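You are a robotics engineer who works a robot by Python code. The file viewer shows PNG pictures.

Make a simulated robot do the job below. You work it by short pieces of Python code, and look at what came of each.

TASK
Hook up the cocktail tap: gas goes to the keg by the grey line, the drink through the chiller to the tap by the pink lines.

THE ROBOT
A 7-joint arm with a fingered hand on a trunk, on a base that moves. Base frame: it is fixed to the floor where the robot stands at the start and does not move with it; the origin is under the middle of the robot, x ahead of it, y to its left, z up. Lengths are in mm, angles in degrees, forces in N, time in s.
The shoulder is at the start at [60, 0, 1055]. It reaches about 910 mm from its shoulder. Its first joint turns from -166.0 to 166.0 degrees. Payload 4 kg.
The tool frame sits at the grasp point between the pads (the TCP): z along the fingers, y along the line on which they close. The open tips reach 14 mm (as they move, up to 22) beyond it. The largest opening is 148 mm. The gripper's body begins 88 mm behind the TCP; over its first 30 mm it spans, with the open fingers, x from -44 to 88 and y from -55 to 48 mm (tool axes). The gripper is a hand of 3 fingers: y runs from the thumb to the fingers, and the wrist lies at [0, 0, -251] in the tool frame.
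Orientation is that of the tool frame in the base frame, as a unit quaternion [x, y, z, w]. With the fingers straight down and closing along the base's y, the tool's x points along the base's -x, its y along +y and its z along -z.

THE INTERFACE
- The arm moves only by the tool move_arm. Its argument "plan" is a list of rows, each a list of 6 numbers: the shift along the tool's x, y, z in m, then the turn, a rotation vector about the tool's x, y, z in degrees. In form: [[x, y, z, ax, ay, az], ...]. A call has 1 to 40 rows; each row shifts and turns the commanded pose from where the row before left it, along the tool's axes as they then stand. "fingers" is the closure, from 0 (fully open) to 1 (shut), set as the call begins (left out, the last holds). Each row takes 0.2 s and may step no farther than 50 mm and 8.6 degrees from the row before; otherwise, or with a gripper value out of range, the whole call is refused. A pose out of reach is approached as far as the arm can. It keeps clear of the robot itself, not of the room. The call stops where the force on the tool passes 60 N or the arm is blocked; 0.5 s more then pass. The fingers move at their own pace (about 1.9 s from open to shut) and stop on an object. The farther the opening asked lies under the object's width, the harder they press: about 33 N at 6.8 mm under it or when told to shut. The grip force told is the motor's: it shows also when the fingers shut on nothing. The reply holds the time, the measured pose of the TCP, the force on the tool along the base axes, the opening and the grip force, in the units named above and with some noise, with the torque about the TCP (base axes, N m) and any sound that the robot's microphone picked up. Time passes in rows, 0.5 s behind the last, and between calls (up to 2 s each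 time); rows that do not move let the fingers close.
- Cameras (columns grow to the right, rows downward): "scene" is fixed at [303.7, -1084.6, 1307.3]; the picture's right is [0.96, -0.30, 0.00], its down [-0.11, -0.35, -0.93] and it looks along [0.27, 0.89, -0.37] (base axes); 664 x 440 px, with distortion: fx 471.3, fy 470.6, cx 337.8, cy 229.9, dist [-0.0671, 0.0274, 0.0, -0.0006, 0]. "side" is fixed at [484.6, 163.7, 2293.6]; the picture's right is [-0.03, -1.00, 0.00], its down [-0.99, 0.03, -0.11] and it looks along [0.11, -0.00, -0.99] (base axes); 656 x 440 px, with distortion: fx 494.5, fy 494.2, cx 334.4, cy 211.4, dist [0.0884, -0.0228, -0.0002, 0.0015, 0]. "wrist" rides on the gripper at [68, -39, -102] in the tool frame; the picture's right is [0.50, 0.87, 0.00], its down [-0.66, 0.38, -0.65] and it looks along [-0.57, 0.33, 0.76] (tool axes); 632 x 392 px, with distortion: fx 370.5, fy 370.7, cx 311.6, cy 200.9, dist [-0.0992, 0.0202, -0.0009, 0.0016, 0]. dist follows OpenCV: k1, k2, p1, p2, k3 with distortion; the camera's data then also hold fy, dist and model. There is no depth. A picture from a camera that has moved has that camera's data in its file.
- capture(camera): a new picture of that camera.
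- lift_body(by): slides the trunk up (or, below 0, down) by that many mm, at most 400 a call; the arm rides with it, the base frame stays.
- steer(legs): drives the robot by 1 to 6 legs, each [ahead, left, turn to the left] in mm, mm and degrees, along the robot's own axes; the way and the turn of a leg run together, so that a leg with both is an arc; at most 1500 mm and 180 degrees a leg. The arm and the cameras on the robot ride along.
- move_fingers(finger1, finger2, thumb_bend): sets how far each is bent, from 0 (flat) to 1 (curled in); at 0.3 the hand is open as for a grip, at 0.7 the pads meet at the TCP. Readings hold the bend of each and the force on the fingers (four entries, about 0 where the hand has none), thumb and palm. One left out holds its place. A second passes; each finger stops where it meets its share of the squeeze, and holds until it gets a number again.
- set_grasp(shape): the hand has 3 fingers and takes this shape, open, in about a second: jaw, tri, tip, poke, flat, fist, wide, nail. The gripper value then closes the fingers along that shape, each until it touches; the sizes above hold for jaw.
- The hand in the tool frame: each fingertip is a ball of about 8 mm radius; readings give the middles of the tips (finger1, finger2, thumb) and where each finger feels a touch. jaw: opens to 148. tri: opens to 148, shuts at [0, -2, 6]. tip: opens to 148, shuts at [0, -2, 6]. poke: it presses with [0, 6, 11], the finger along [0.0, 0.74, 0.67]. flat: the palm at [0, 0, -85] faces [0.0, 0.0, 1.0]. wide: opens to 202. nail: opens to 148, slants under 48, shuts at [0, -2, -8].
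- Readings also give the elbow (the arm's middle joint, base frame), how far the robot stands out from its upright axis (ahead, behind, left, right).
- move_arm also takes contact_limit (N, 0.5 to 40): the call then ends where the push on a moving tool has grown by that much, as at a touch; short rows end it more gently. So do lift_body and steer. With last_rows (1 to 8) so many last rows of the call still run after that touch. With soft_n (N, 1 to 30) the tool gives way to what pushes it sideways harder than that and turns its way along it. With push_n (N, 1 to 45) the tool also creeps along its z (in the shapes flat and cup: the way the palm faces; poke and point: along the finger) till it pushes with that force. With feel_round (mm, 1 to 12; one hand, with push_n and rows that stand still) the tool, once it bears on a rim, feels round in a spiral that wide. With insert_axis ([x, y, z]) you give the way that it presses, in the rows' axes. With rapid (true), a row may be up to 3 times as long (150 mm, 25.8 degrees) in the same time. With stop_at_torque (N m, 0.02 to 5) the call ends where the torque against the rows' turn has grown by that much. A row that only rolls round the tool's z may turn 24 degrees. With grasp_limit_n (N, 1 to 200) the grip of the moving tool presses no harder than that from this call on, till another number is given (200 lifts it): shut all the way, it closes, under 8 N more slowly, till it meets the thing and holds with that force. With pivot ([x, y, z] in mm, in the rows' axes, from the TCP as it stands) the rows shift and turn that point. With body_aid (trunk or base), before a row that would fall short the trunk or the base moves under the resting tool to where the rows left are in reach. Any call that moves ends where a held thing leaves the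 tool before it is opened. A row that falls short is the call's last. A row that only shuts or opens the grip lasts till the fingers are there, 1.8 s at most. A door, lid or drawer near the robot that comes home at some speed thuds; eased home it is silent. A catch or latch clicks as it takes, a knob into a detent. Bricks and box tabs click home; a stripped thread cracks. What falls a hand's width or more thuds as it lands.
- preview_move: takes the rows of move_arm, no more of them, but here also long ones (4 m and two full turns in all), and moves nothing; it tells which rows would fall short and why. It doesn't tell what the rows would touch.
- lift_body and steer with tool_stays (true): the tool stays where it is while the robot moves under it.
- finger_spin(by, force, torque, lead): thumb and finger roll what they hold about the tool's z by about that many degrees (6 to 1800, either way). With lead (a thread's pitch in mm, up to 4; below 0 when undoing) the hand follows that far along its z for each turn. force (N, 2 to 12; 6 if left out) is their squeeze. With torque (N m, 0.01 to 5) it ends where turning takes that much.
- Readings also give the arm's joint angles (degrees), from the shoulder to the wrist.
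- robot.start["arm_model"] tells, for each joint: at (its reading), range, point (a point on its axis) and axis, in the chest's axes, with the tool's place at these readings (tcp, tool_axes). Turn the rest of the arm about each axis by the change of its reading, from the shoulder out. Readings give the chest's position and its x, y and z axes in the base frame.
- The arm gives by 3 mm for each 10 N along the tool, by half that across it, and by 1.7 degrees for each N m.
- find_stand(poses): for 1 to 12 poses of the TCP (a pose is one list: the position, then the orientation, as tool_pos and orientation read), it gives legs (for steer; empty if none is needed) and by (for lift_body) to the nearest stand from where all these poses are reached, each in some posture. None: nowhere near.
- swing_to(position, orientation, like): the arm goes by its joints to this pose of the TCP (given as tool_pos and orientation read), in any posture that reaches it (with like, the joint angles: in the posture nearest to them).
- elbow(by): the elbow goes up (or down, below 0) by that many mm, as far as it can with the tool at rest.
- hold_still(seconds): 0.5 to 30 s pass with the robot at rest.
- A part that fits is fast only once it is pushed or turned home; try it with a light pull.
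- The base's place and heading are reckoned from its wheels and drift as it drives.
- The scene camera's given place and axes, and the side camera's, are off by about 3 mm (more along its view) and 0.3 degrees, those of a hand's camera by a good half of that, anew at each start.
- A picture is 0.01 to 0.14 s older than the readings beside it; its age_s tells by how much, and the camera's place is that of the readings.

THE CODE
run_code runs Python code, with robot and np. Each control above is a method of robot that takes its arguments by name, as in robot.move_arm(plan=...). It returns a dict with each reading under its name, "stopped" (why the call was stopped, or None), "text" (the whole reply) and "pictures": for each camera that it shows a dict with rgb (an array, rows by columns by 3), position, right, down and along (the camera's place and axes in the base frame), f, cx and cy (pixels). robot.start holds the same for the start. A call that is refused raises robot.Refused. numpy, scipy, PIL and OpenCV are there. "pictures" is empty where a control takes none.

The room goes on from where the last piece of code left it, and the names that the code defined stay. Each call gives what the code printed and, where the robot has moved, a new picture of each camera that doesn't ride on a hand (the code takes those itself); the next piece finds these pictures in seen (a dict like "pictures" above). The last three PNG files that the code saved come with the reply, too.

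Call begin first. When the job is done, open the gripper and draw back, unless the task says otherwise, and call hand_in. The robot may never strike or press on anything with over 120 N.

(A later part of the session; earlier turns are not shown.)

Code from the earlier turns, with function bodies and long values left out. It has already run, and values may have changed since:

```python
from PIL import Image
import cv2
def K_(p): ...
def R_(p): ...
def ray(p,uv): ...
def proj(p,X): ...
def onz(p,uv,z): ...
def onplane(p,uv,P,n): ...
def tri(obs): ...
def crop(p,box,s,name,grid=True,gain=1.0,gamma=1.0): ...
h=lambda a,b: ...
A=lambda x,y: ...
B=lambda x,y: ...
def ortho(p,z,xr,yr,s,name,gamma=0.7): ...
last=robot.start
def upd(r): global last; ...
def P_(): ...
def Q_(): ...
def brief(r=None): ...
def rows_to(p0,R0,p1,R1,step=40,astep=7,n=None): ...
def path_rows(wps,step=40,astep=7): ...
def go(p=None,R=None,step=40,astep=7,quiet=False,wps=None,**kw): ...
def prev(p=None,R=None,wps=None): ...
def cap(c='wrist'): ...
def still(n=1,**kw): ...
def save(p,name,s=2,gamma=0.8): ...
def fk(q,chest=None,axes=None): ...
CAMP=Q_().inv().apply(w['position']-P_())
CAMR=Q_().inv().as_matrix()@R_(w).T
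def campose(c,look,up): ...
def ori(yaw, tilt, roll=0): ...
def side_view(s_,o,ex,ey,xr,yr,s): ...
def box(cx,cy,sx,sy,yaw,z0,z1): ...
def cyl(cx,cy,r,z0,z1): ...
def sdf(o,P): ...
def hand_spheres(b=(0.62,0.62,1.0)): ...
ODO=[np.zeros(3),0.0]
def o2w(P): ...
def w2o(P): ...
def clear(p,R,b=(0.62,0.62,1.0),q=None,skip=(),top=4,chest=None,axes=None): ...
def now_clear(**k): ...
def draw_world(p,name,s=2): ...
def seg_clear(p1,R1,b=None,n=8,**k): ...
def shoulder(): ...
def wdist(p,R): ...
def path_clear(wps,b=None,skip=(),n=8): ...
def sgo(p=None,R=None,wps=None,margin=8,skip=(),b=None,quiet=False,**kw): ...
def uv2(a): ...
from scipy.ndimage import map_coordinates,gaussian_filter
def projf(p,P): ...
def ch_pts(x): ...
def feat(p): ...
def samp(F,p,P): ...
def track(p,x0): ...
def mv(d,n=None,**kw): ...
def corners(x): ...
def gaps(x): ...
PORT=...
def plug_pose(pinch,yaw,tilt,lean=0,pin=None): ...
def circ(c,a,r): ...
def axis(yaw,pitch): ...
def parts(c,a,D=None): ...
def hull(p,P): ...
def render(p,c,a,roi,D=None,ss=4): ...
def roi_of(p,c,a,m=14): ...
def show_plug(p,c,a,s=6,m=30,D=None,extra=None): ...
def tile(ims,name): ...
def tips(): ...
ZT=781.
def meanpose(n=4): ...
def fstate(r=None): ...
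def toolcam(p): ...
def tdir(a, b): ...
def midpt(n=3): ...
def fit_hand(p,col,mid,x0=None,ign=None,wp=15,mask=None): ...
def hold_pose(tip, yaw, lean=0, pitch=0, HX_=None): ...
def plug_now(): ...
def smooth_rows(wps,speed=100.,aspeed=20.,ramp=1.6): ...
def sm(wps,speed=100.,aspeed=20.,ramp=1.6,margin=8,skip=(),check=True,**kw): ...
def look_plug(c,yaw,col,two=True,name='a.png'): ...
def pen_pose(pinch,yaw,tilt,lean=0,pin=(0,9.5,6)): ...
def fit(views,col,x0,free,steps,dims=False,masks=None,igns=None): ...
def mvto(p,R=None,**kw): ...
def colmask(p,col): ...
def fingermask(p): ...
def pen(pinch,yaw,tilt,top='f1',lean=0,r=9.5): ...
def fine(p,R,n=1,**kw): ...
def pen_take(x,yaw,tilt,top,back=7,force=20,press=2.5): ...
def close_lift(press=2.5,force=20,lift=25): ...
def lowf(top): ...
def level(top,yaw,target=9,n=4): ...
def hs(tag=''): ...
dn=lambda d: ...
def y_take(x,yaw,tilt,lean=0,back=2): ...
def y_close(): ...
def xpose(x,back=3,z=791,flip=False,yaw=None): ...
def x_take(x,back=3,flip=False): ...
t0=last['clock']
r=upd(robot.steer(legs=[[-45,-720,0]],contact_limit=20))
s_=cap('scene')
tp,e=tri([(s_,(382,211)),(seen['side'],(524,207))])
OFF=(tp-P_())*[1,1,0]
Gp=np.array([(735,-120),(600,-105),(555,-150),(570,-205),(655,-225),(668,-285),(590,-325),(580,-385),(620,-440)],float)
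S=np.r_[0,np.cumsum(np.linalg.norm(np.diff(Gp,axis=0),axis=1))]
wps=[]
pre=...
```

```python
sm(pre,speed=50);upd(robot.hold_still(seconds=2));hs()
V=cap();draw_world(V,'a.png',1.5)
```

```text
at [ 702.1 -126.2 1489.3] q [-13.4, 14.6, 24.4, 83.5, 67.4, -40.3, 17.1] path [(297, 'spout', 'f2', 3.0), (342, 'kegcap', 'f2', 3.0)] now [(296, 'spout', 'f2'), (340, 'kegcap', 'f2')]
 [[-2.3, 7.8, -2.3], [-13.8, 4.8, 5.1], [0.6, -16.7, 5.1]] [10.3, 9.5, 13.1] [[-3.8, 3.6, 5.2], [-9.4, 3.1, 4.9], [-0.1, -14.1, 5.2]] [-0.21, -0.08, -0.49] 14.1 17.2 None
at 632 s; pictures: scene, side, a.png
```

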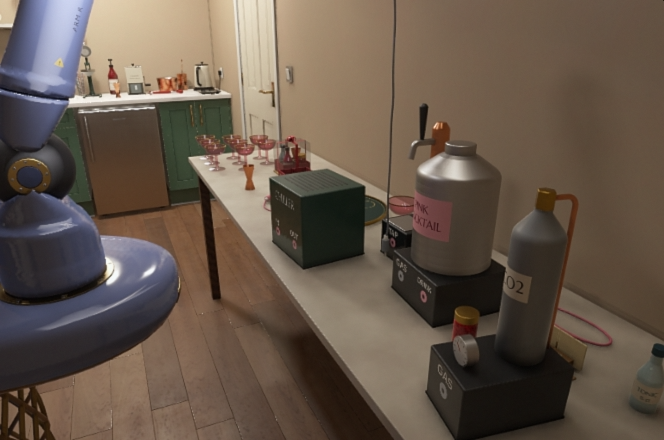

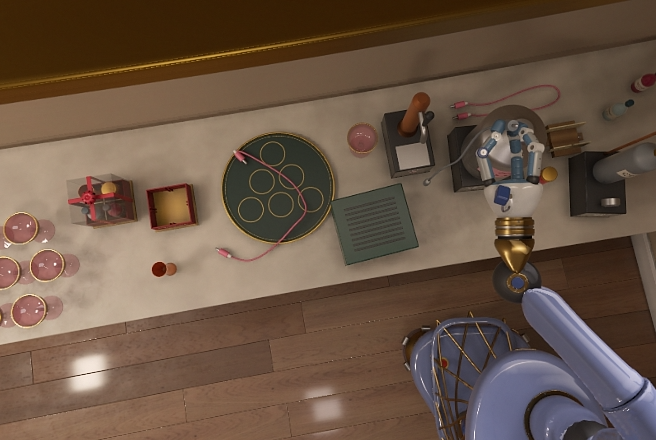

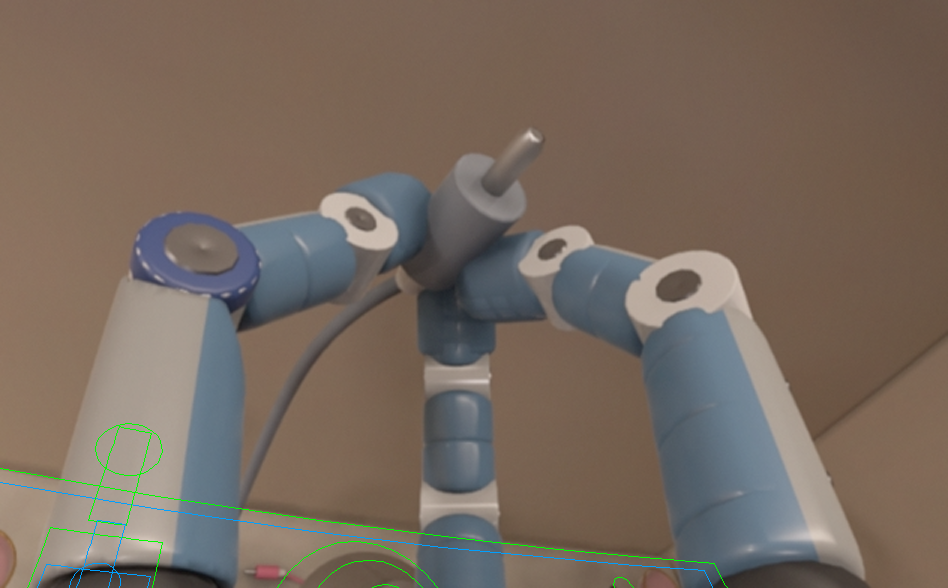

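```python
print('B1 odom',onz(V,(264/1.5,572/1.5),789.5),'tip',tri([(seen['scene'],(387,256)),(seen['side'],(426,183))]))
sm(wps[:5],speed=60,margin=5);hs()
```

```text
B1 odom [ 975.5 -222.   789.5] tip (array([ 730.2, -119.7,  819.5]), [1.3, 1.3])
at [ 631.8 -215.6 1086.2] q [-8.7, 23.4, 21.8, 107.6, 109.6, -38.0, 6.3] path [(68, 'keg', 'thtip', 5.0), (95, 'keg2', 'f1', 5.0)] now [(69, 'keg', 'thtip'), (96, 'keg2', 'f1')]
 [[-2.3, 7.8, -2.3], [-13.0, 5.3, 4.8], [0.6, -16.4, 5.4]] [9.9, 9.7, 12.6] [[-4.0, 4.4, 2.2], [-8.6, 3.4, 5.2], [0.5, -13.9, 5.7]] None 14.0 16.6 None
at 643 s; pictures: scene, side
```

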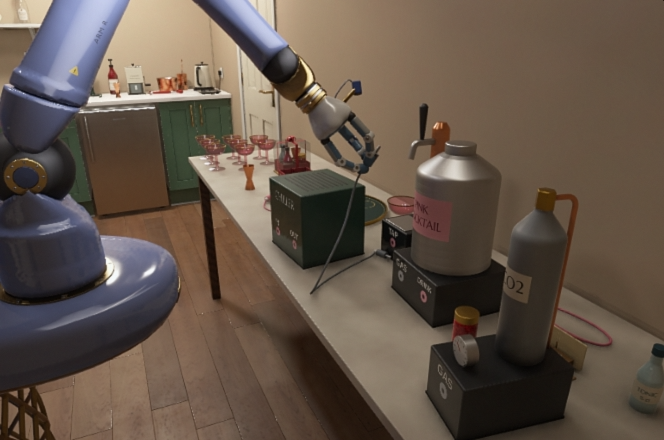

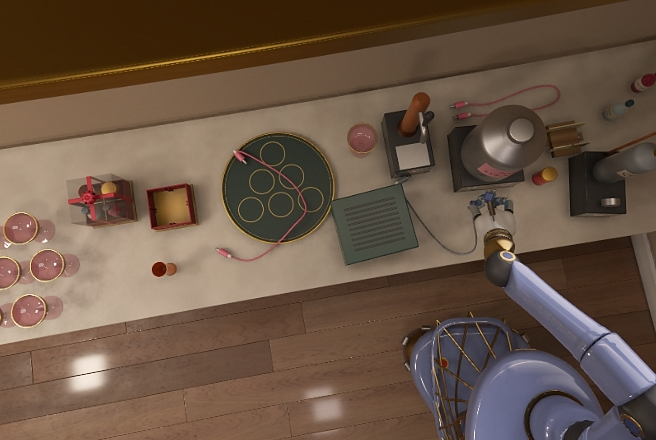

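```python
ODO[0]=np.array([2,-8,0.])
def top_view(name='o.png',s=2.0,box_=((450,830),(-700,60))):
    s_=cap('side');a=ortho(s_,788,box_[0],box_[1],s,None,gamma=0.6);Image.fromarray(a).save(name);return s_
sm([([630,-330,1160],ori(-10,45,0)),([610,-520,1215],ori(-15,45,0))],speed=50);hs()
top_view();
```

```text
at [ 611.5 -518.9 1215. ] q [75.2, 7.8, 62.7, 109.0, 162.6, -23.0, -77.0] path [(73, 'keg', 'thtip', 0.38), (96, 'keg2', 'thtip', 0.5)] now [(115, 'co2', 'f2tip'), (188, 'pipe', 'f2tip')]
 [[-2.3, 7.8, -2.3], [-13.0, 5.3, 4.8], [0.6, -16.4, 5.4]] [9.8, 9.2, 11.7] [[-4.2, 3.7, 3.5], [-7.8, 3.1, 4.7], [-0.4, -14.1, 4.1]] None 14.1 16.6 None
at 653 s; pictures: scene, side, o.png
```

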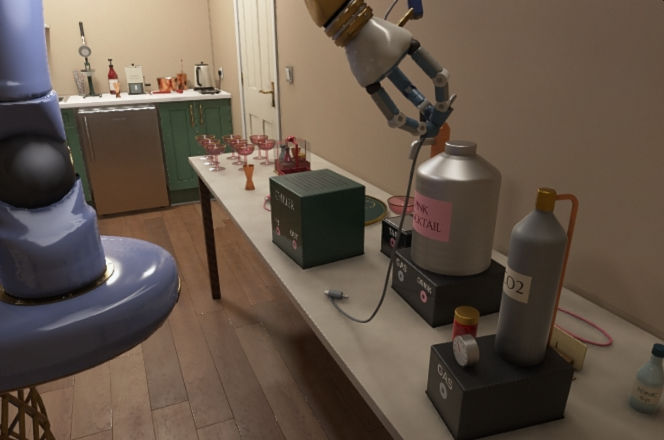

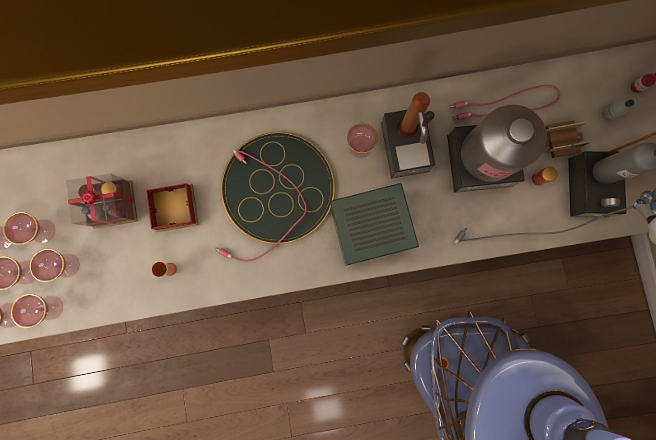

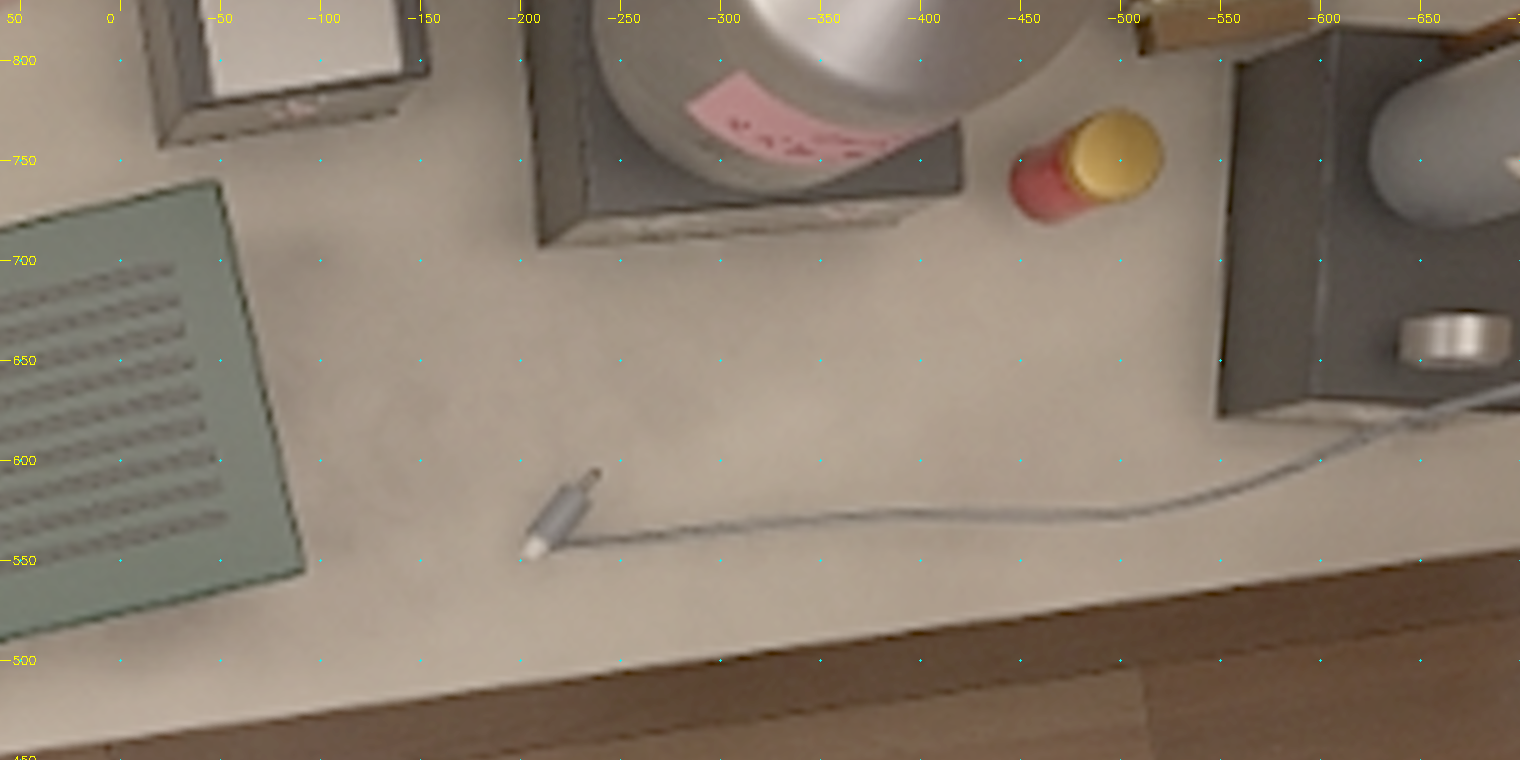

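```python
sm([([650,-490,1090],ori(0,25,0)),([650,-450,980],ori(15,12,0))],speed=50);hs()
top_view(s=1.5);
```

```text
at [ 649.8 -452.   981.7] q [46.0, 53.7, 56.9, 86.9, 130.6, -53.9, -83.1] path [(60, 'keg', 'cam', 2.0), (63, 'co2', 'f1', 1.0)] now [(62, 'keg', 'cam'), (86, 'keg2', 'cam')]
 [[-1.7, 7.9, -1.9], [-13.0, 5.3, 4.8], [0.6, -16.4, 5.4]] [10.1, 9.1, 11.6] [[-4.1, 4.1, 4.1], [-7.8, 2.3, 5.7], [0.3, -13.7, 5.5]] None 13.5 16.6 None
at 660 s; pictures: scene, side, o.png
```

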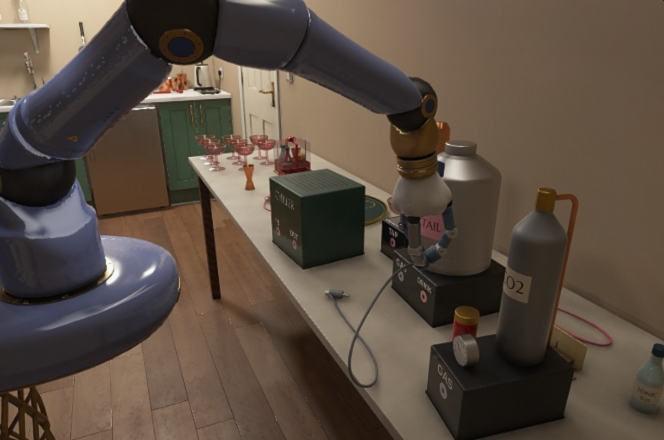

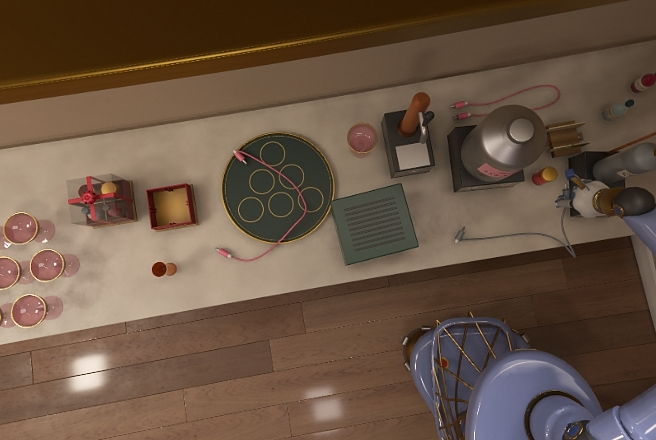

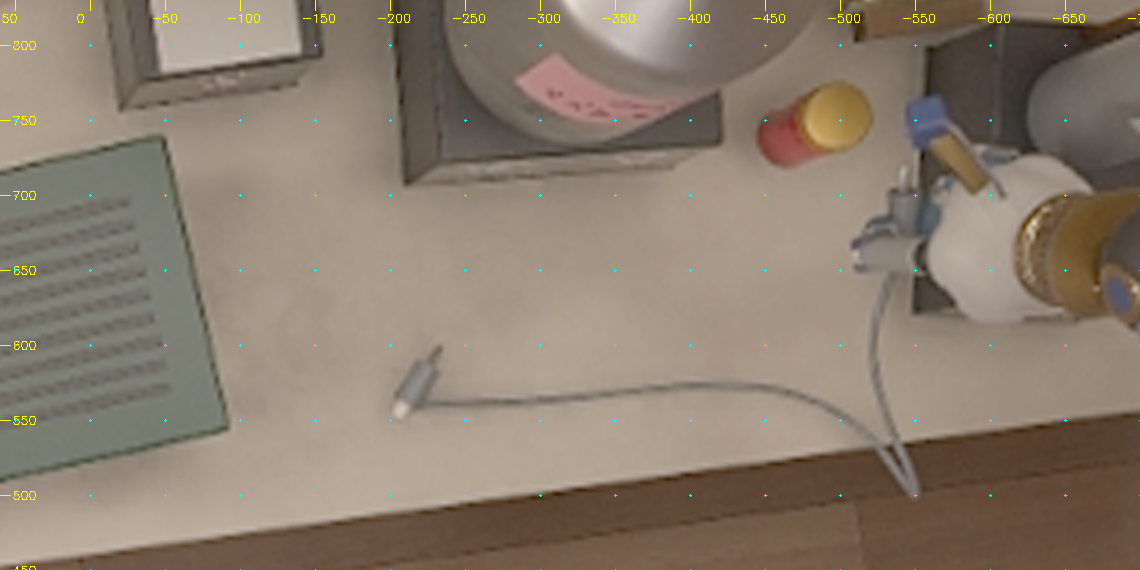

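```python
sm([([650,-400,975],ori(55,5,0)),([645,-340,930],ori(85,0,0))],speed=50);hs()
top_view(s=1.5);
```

```text
at [ 644.9 -340.   929.8] q [30.5, 67.3, 62.8, 76.4, 120.3, -71.5, -139.3] path [(29, 'keg', 'palm', 2.0), (57, 'keg2', 'palm', 2.0)] now [(29, 'keg', 'palm'), (57, 'keg2', 'palm')]
 [[-1.7, 7.9, -1.9], [-13.0, 5.3, 4.8], [0.6, -16.4, 5.4]] [10.6, 9.6, 11.8] [[-3.3, 4.4, 4.2], [-8.9, 2.6, 5.3], [0.5, -13.5, 4.4]] None 13.9 16.6 None
at 665 s; pictures: scene, side, o.png
```

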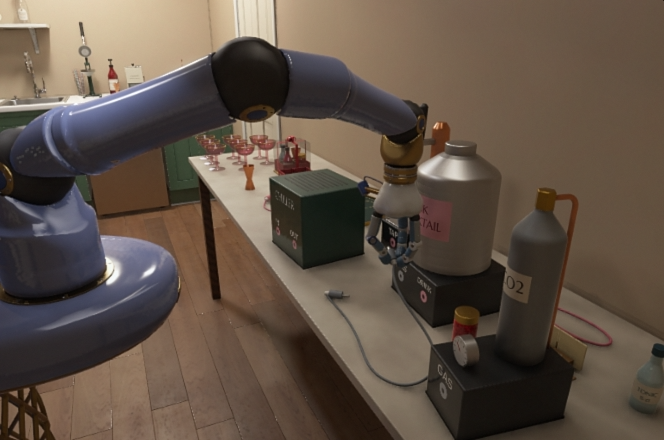

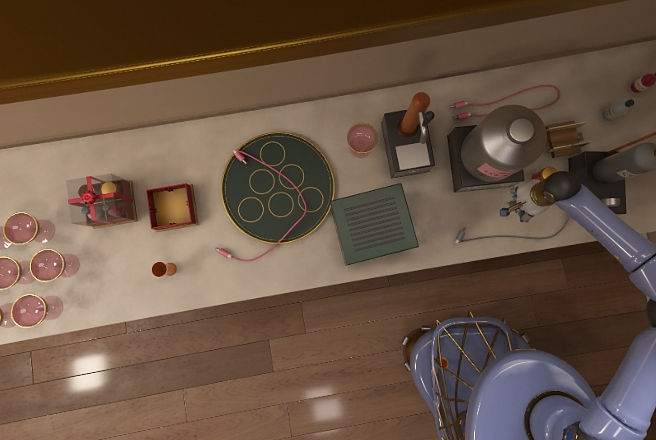

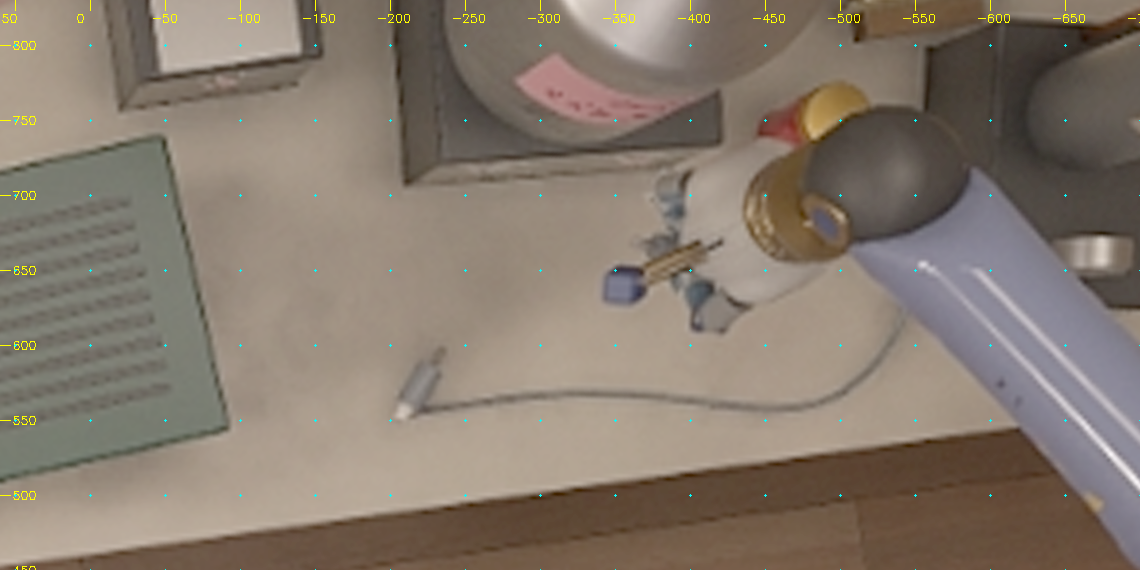

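```python
sm([([636,-315,850],ori(80,0,0)),([636,-312,806],ori(78,0,0))],speed=40,margin=5)
r=mv([0,0,-18],12,contact_limit=3);print(P_(),r['stopped'])
r=still(8,fingers=0.72);hs()
mvto(P_()+[-5,0,70],None,step=8)
V=cap();save(V,'a.png',1.5)
top_view(s=1.5);
```

```text
at [ 636.9 -311.6  806. ] q [25.1, 77.5, 54.8, 76.4, 113.4, -60.3, -126.5] path [(11, 'table', 'f2tip', 2.0), (29, 'keg', 'palm', 0.12)] now [(11, 'table', 'f2tip'), (29, 'keg', 'palm')]
[ 637.  -312.1  796. ] stopped in row 8: the force on the tool changed by as much as was asked; the commanded pose now lies on the row's line, as far along as the tool got
 [[25.2, 14.3, 6.0], [-25.1, 14.6, 6.5], [0.7, -28.8, 5.7]] [0.0, 0.0, 0.1] None [-0.08, 0.08, 0.28] 0.0 42.6 None
at 678 s; pictures: scene, side, a.png, o.png
```

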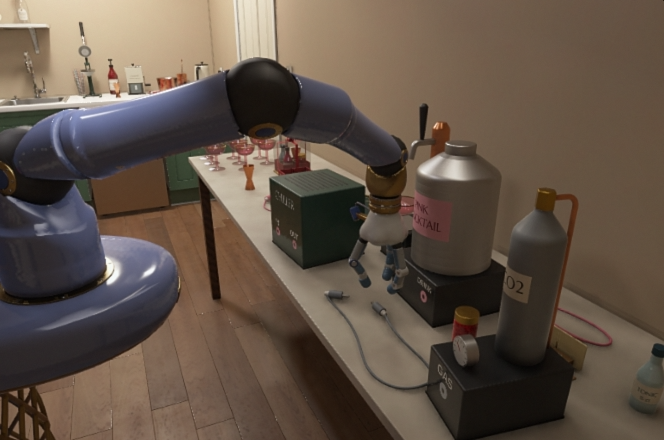

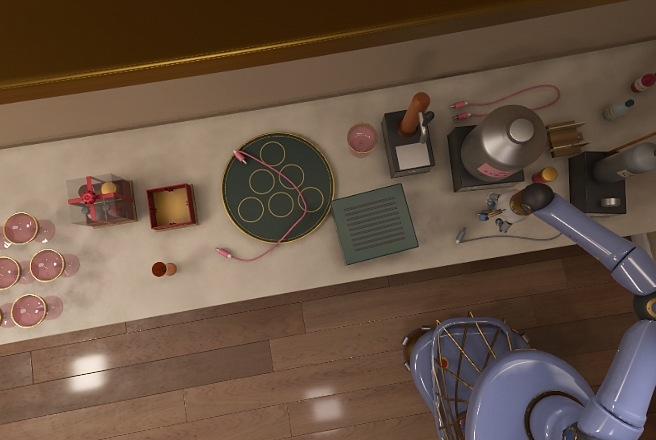

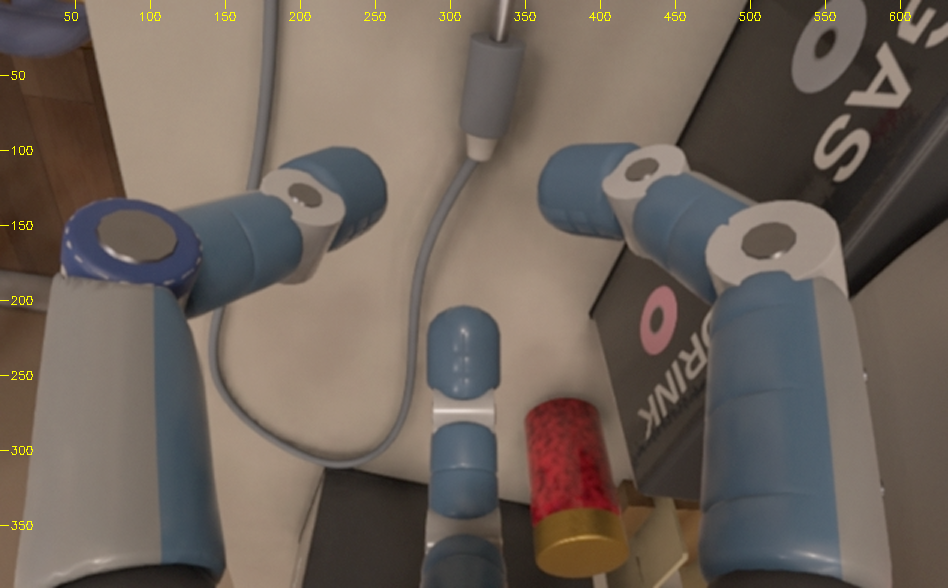

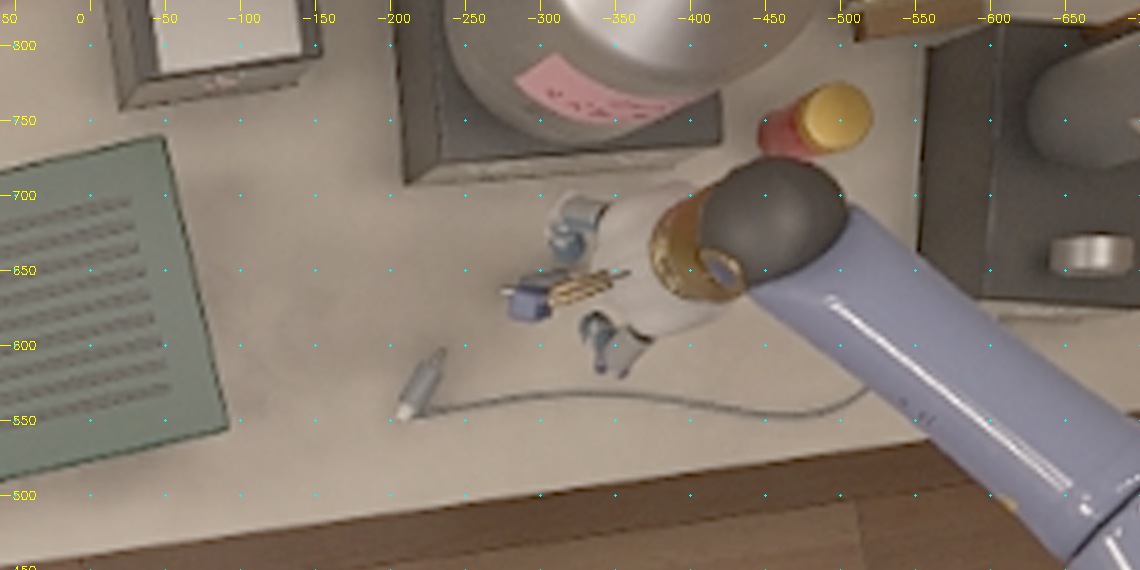

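```python
g=lambda a,b:(a/1.5-.17,b/1.5-.17)
c0=onz(V,g(493,88),789.5);xg,cst=fit([V],'grey',[*c0,102,0],[0,1,3],[3,3,6]);print(xg,cst)
print('keg FR bottom',onz(V,g(590,316),ZT),'co2 FL bottom',onz(V,g(323,468),ZT))
print('ports',onplane(V,g(826,42),w2o(PORT['kegG'][0]),uv2(3.9)),onplane(V,g(657,320),w2o(PORT['kegD'][0]),uv2(3.9)))
VK1=V
pinch=xg[:3]-uv2(xg[3])*8;pinch[2]=789
for yw in (84,88,92):
    p,R=pen(pinch,yw,55,'th');print(yw,clear(p,R,(0.61,)*3,skip=['table']),round(wdist(p,R)))
still(1,fingers=0.79)
p,R=pen(pinch,87,55,'th')
sgo(wps=[([590,-320,940],None),([580,-330,940],ori(80,25,50)),(p+[-25,0,110],R),(p+[-3,0,30],R)],step=25)
V=cap();xg,cst=fit([V],'grey',xg,[0,1,3],[3,3,6]);print(xg,cst)
tile([show_plug(V,xg[:3],axis(*xg[3:5]),3,60)],'b.png')
```

```text
[ 633.6 -293.7  789.5   99.5    0. ] 303.9
keg FR bottom [ 713.7 -381.7  781. ] co2 FL bottom [ 614.7 -547.2  781. ]
ports [ 709.3 -244.   819.5] [ 716.6 -346.   819.6]
84 [(12, 'kegbase', 'cam'), (30, 'gauge', 'wrist'), (31, 'keg', 'cam'), (32, 'co2base', 'wrist')] 586
88 [(9, 'kegbase', 'cam'), (24, 'keg', 'cam'), (25, 'gauge', 'wrist'), (31, 'co2base', 'wrist')] 599
92 [(6, 'kegbase', 'cam'), (18, 'keg', 'cam'), (23, 'gauge', 'wrist'), (32, 'co2base', 'wrist')] 612
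at [ 630.6 -302.1  829.7] q [50.8, 102.3, 76.4, 70.8, 141.4, -59.3, -89.9] F [0.0, -0.8, 0.3] path [(28, 'keg', 'cam', 4.0), (30, 'table', 'f1tip', 4.0)] now [(28, 'table', 'f2tip'), (30, 'keg', 'cam')]
[ 635.3 -291.3  789.5   99.7    0. ] 512.0
at 684 s; pictures: scene, side, b.png
```

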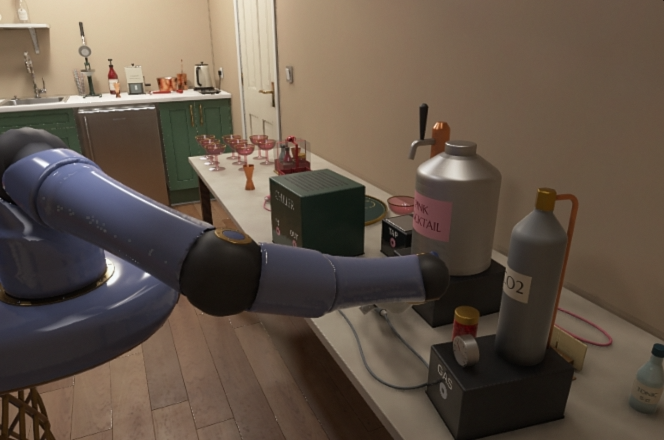

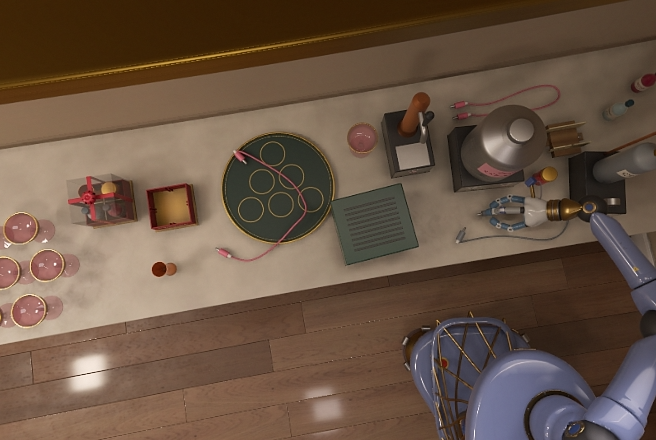

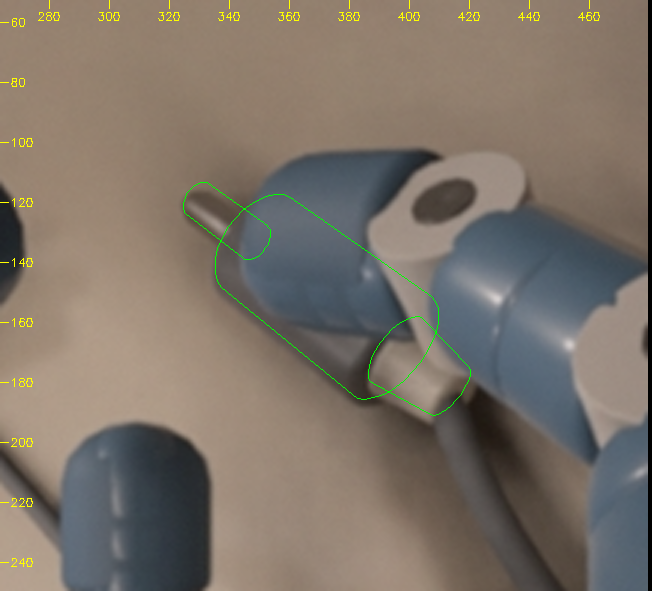

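```python
ODO[0]=np.array([7,-2,0.])
xg=np.array([634.3,-292.6,789.5,99.6,0])
pinch=xg[:3]-uv2(xg[3])*7.5;pinch[2]=789
p,R=pen(pinch,88,54,'th');print(clear(p,R,(0.61,)*3,skip=['table']))
fine(p+[0,0,14],R,2,contact_limit=5)
r=mv([0,0,-22],15,contact_limit=4);print(r['stopped'],r.get('touch'),tips())
mv([0,0,-2],1)
level('th',88,10,5)
print(tips()[:2].mean(0)-pinch,now_clear())
V=cap();save(V,'a.png',1.5)
```

```text
[(7, 'kegbase', 'cam'), (14, 'keg', 'cam'), (35, 'gauge', 'wrist'), (40, 'co2base', 'wrist')]
stopped in row 12: the force on the tool changed by as much as was asked; the commanded pose now lies on the row's line, as far along as the tool got [[22.8, 17.6, 11.6], [-22.6, 18.0, 10.8], None] [[ 655.2 -303.8  788.9]
 [ 614.5 -301.1  789.7]
 [ 635.6 -281.9  817.1]]
  right 4.3 left 3.2 F [-1.07, -0.61, 6.97] z [789.3 789.9]
  right 5.5 left 5.5 F [-1.89, -0.71, 10.73] z [789.  789.7]
[-1.4 -1.9  0.4] [(0, 'table', 'f2tip'), (9, 'kegbase', 'cam'), (16, 'keg', 'cam'), (34, 'gauge', 'wrist')]
at 694 s; pictures: scene, side, a.png
```

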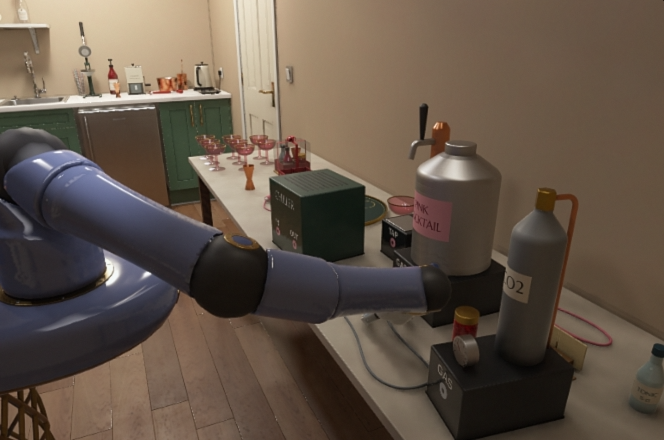

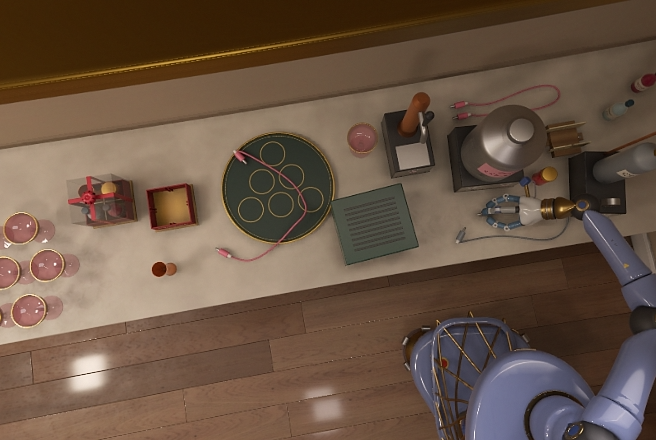

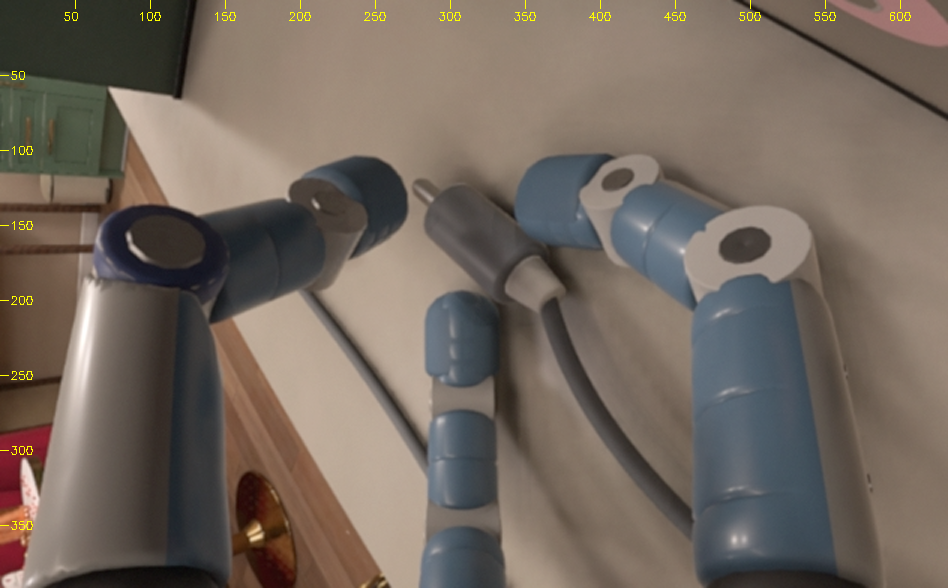

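```python
def pen_close(lift=25):
    Va=cap()
    r=still(10,fingers=1.0,grasp_limit_n=20);hs('shut')
    r=still(4);hs('wait');Vb=cap()
    r=mv([0,0,lift],8);print(r['stopped']);r=still(3);hs('up');Vc=cap()
    tile([crop(v,(210,50,430,260),2.5,None) for v in (Va,Vb,Vc)],'a.png')
pen_close()
```

```text
shut [[11.1, -2.6, 1.1], [-12.5, 3.2, 5.1], [-0.7, -6.4, 2.8]] [0.1, 15.1, 15.5] [None, [-8.5, 5.6, 10.1], [1.7, -1.8, 4.6]] [-0.83, 0.5, 7.1] 20.2 11.3 None
wait [[11.1, -2.6, 1.1], [-12.5, 3.2, 5.1], [-0.7, -6.4, 2.8]] [15.8, 15.0, 15.8] [[6.1, -2.5, 8.0], [-7.8, 5.9, 9.4], [1.9, -2.1, 4.9]] [-1.76, 1.23, 8.78] 19.6 11.3 None
stopped in row 5: the held thing left the tool; the commanded pose is now the measured one
up [[10.0, 0.6, 6.0], [-9.3, 2.1, 5.7], [-0.1, -3.4, 4.5]] [0.0, 0.0, 0.0] None [-0.55, -0.47, 5.73] 19.4 0.0 None
at 701 s; pictures: scene, side, a.png
```

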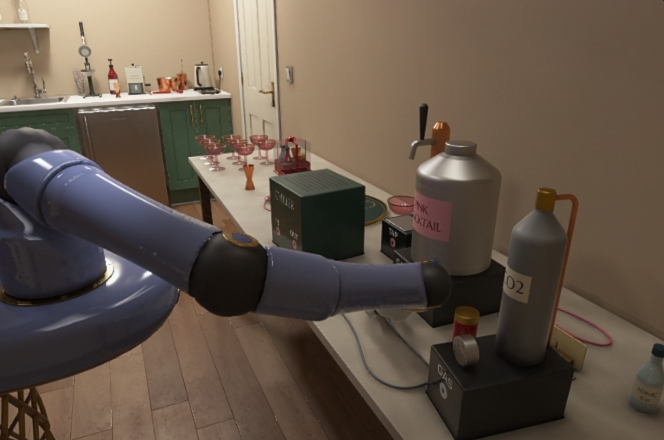

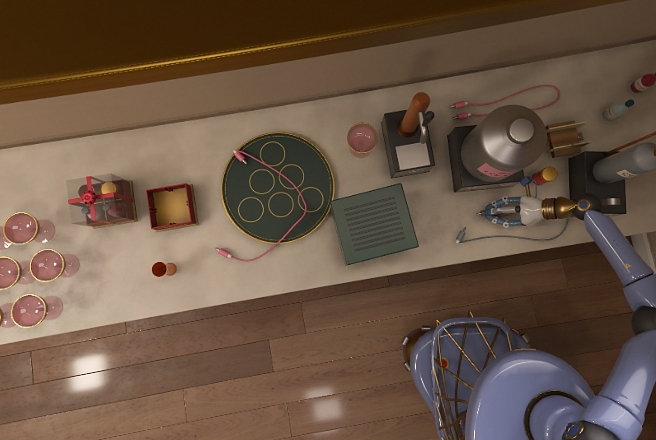

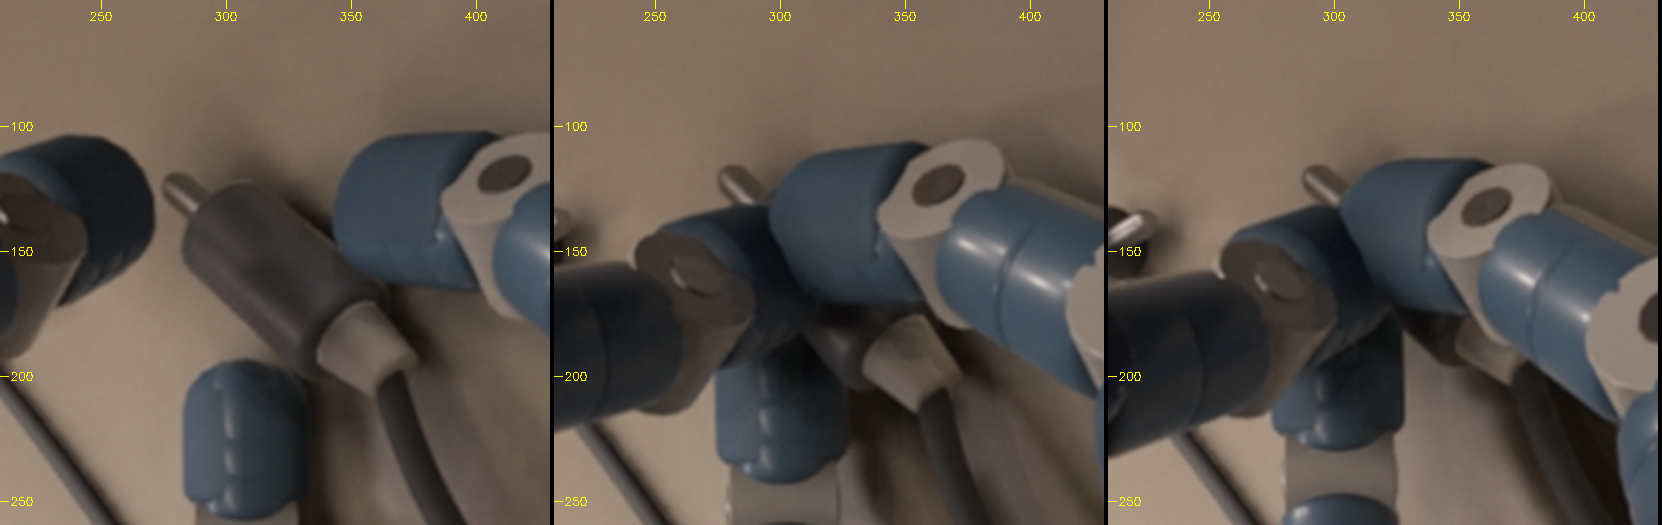

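```python
mv([0,0,6],2);still(6,fingers=0.76)
mvto(P_()+[-8,-5,45],None,step=8)
sgo(wps=[(P_()+[-50,0,90],None),([540,-330,1050],ori(70,30,60)),([470,-340,1150],ori(40,10,30))],step=30)
Rh=ori(20,10,-90)
r=upd(robot.swing_to(position=[450,-350,1180],orientation=Rh.as_quat().tolist(),like=[10,-5,10,105,0,75,-10]));brief()
r=upd(robot.lift_body(by=-90));print(P_(),shoulder())
top_view(s=1.5);
```

```text
at [ 472.5 -340.2 1150.9] q [74.4, 40.6, 104.3, 111.4, 140.4, -72.8, -59.4] F [-0.8, 0.1, -0.2] path [(31, 'keg', 'cam', 0.12), (39, 'kegbase', 'f1', 0.12)] now [(216, 'keg', 'f1'), (236, 'keg2', 'f1')]
{'stopped': None, 'tool_pos': [449.8, -349.5, 1181.0], 'orientation': [0.572, 0.815, 0.073, 0.047], 'force': [0.0, -0.1, -0.5], 'ft_torque': [0.03, 0.03, 0.02], 'opening': 34.6, 'gripper_force': 0.1, 'joint angles': [7.9, -5.4, 7.1, 112.4, 4.9, 63.8, -22.0]}
[ 450.  -349.9 1090.1] [  84.1 -367.2 1059.7]
at 714 s; pictures: scene, side, o.png
```

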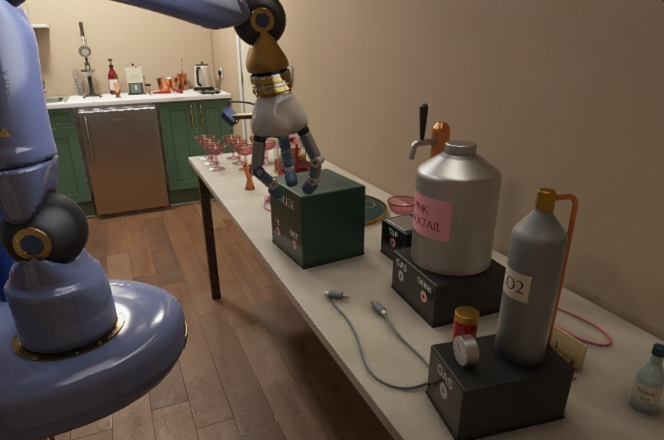

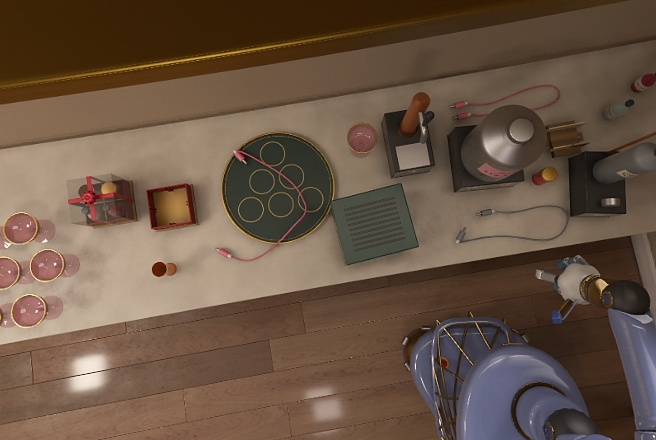

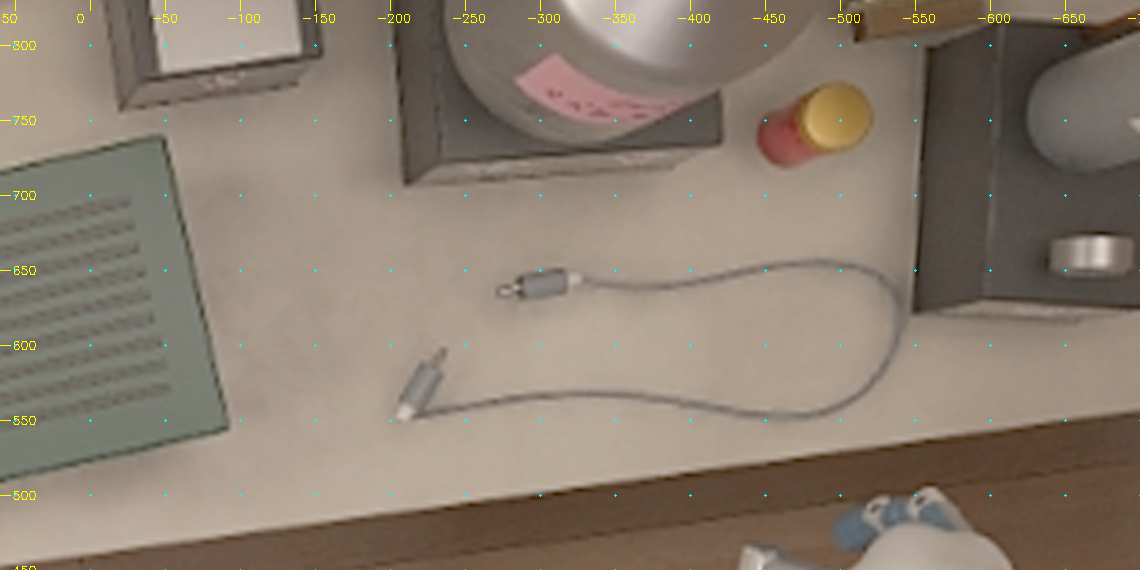

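```python
upd(robot.move_fingers(finger1=0.5,finger2=0.5,thumb_bend=1.0))
def mcap():
    p=cap();pm,Rm=meanpose(3)
    pm=(pm*3+p['tool_pos'])/4
    p['position']=pm+Rm.apply(CAMP);p['right'],p['down'],p['along']=(Rm.as_matrix()@CAMR).T;p['tool_pos']=pm;p['tool_R']=Rm;return p
def survey(port,yaw,offs,tilt=25,lean=0):
    Vs=[]
    for b,l,u in offs:
        p,R=plug_pose(port-uv2(yaw)*b+uv2(yaw+90)*l+[0,0,u],yaw,tilt,lean)
        sgo(p,R,quiet=True,step=25);Vs.append(mcap())
    return Vs
pg=w2o(PORT['kegG'][0]);pg[2]=831
sgo(*plug_pose(pg+[-110,0,100],4,25))
VG=survey(pg,4,[(45,45,35),(45,0,30),(45,-45,25),(90,10,20),(45,15,0)])
tile([crop(v,np.r_[projf(v,pg[None])[0]-60,projf(v,pg[None])[0]+60],2.6,None) for v in VG],'a.png')
save(VG[-1],'b.png',1.5)
```

```text
at [ 585.1 -247.4  933.4] q [-12.9, 21.1, 3.0, 112.8, -16.5, 22.7, 25.7] F [0.0, 0.2, 0.0] path [(86, 'keg', 'f2tip', 1.0), (108, 'kegbase', 'f2tip', 1.0)] now [(88, 'keg', 'f2tip'), (109, 'kegbase', 'f2tip')]
at 728 s; pictures: scene, side, a.png, b.png
```

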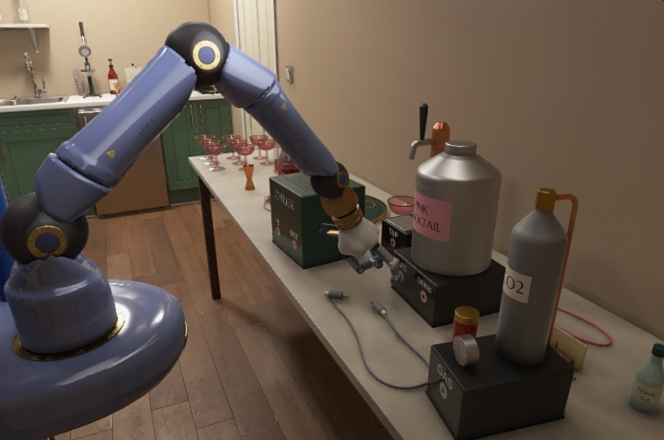

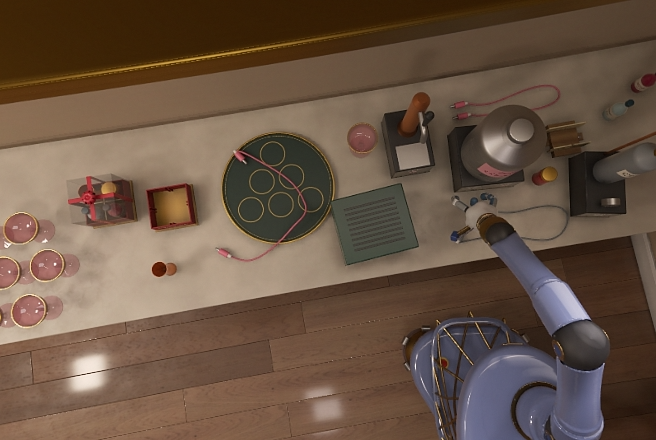

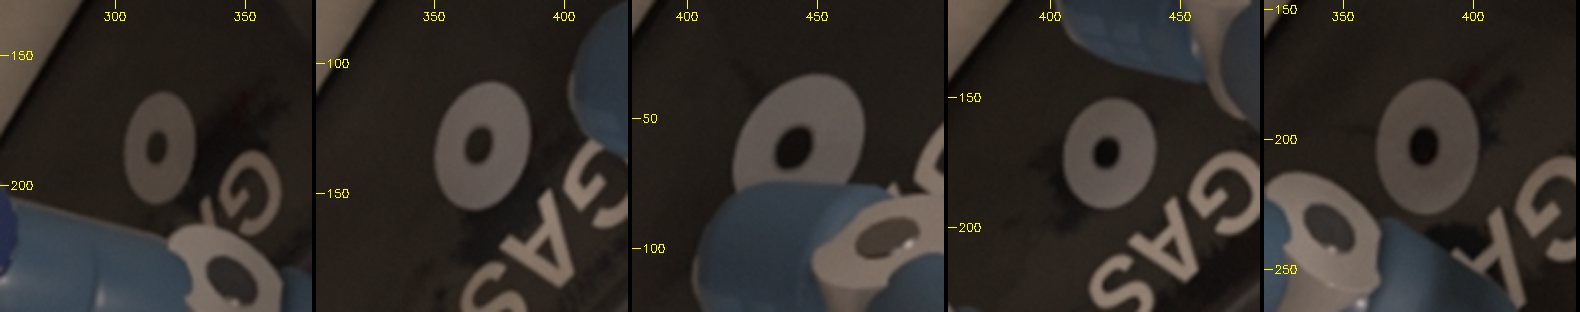

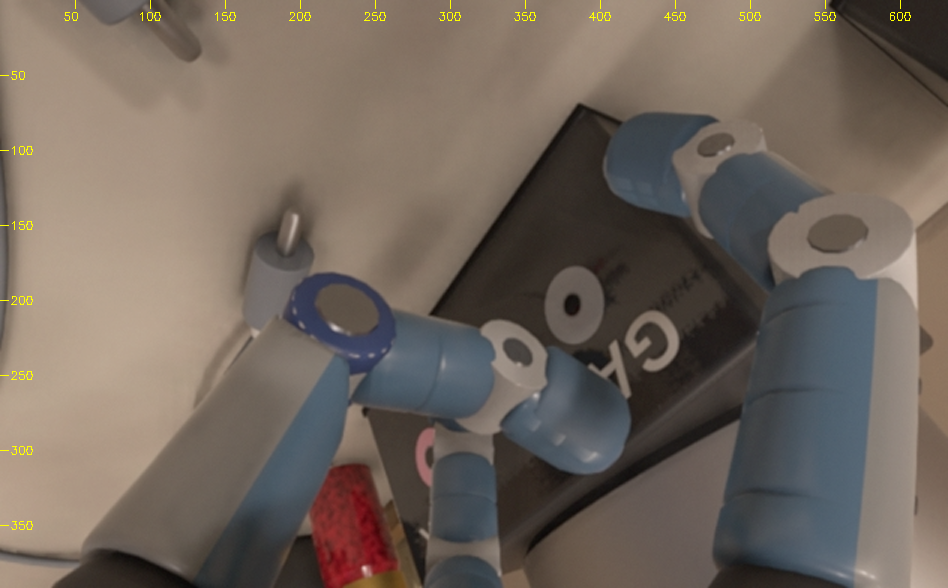

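```python
from scipy import ndimage as ndi
def hole(p,P,yaw,show=None):
    uv=projf(p,np.array(P)[None])[0];r=34;x0,y0=int(uv[0])-r,int(uv[1])-r
    if x0<0 or y0<0: x0=max(x0,0);y0=max(y0,0)
    im=cv2.resize(p['rgb'][y0:y0+2*r,x0:x0+2*r].astype(np.float32).max(2),None,fx=4,fy=4,interpolation=cv2.INTER_CUBIC);im=gaussian_filter(im,2)
    best=None
    for th in np.linspace(np.percentile(im,5),np.percentile(im,95),14)[2:-1]:
        m=im>th;lab,n=ndi.label(ndi.binary_fill_holes(m)&~m)
        for i in range(1,n+1):
            b=lab==i;ar=b.sum()
            if ar<16*12: continue
            cy,cx=ndi.center_of_mass(b);c=np.array([x0+(cx+.5)/4-.5,y0+(cy+.5)/4-.5]);d=np.linalg.norm(c-uv)
            ring=ndi.binary_dilation(b,iterations=12)&~ndi.binary_dilation(b,iterations=6)
            mid=(np.median(im[ring])+np.percentile(im[b],10))/2;sc_=abs(th-mid)/max(1,np.median(im[ring]))*20+d*0.3
            if best is None or sc_<best[0]: best=(sc_,c,ar/16)
    if best is None: return None
    Pp=onplane(p,best[1],P,uv2(yaw));e=np.array([uv2(yaw+90),[0,0,1.]]);J=(projf(p,Pp+e)-projf(p,Pp[None]))
    return best[1],np.sqrt(best[2]/abs(np.linalg.det(J))/np.pi)
def port_fit(Vs,P,yaw):
    obs=[]
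    for v in Vs:
        hh=hole(v,P,yaw)
        if hh is not None: obs.append((v,hh[0]));print('  ',hh[0],'r',round(hh[1],2))
    X,e=tri(obs);print('port',X,e);return X
PG=port_fit(VG,pg,4)
v=VG[-1];a_=onz(v,g(580,102),ZT);b_=onz(v,g(430,314),ZT);print(a_,b_,np.degrees(np.arctan2(*(a_-b_)[[1,0]]))-90)
```

```text
[315.9 185.3] r 3.45
   [367.1 131.5] r 3.44
   [440.8  61.6] r 3.49
   [421.4 171.4] r 3.33
   [381.  202.7] r 3.49
port [ 703.9 -244.5  829.7] [0.7, 0.5, 0.5, 0.8, 0.2]
[ 701.4 -202.2  781. ] [ 708.4 -306.3  781. ] 3.82347514435817
at 728 s; pictures: none, as the robot has not moved
```

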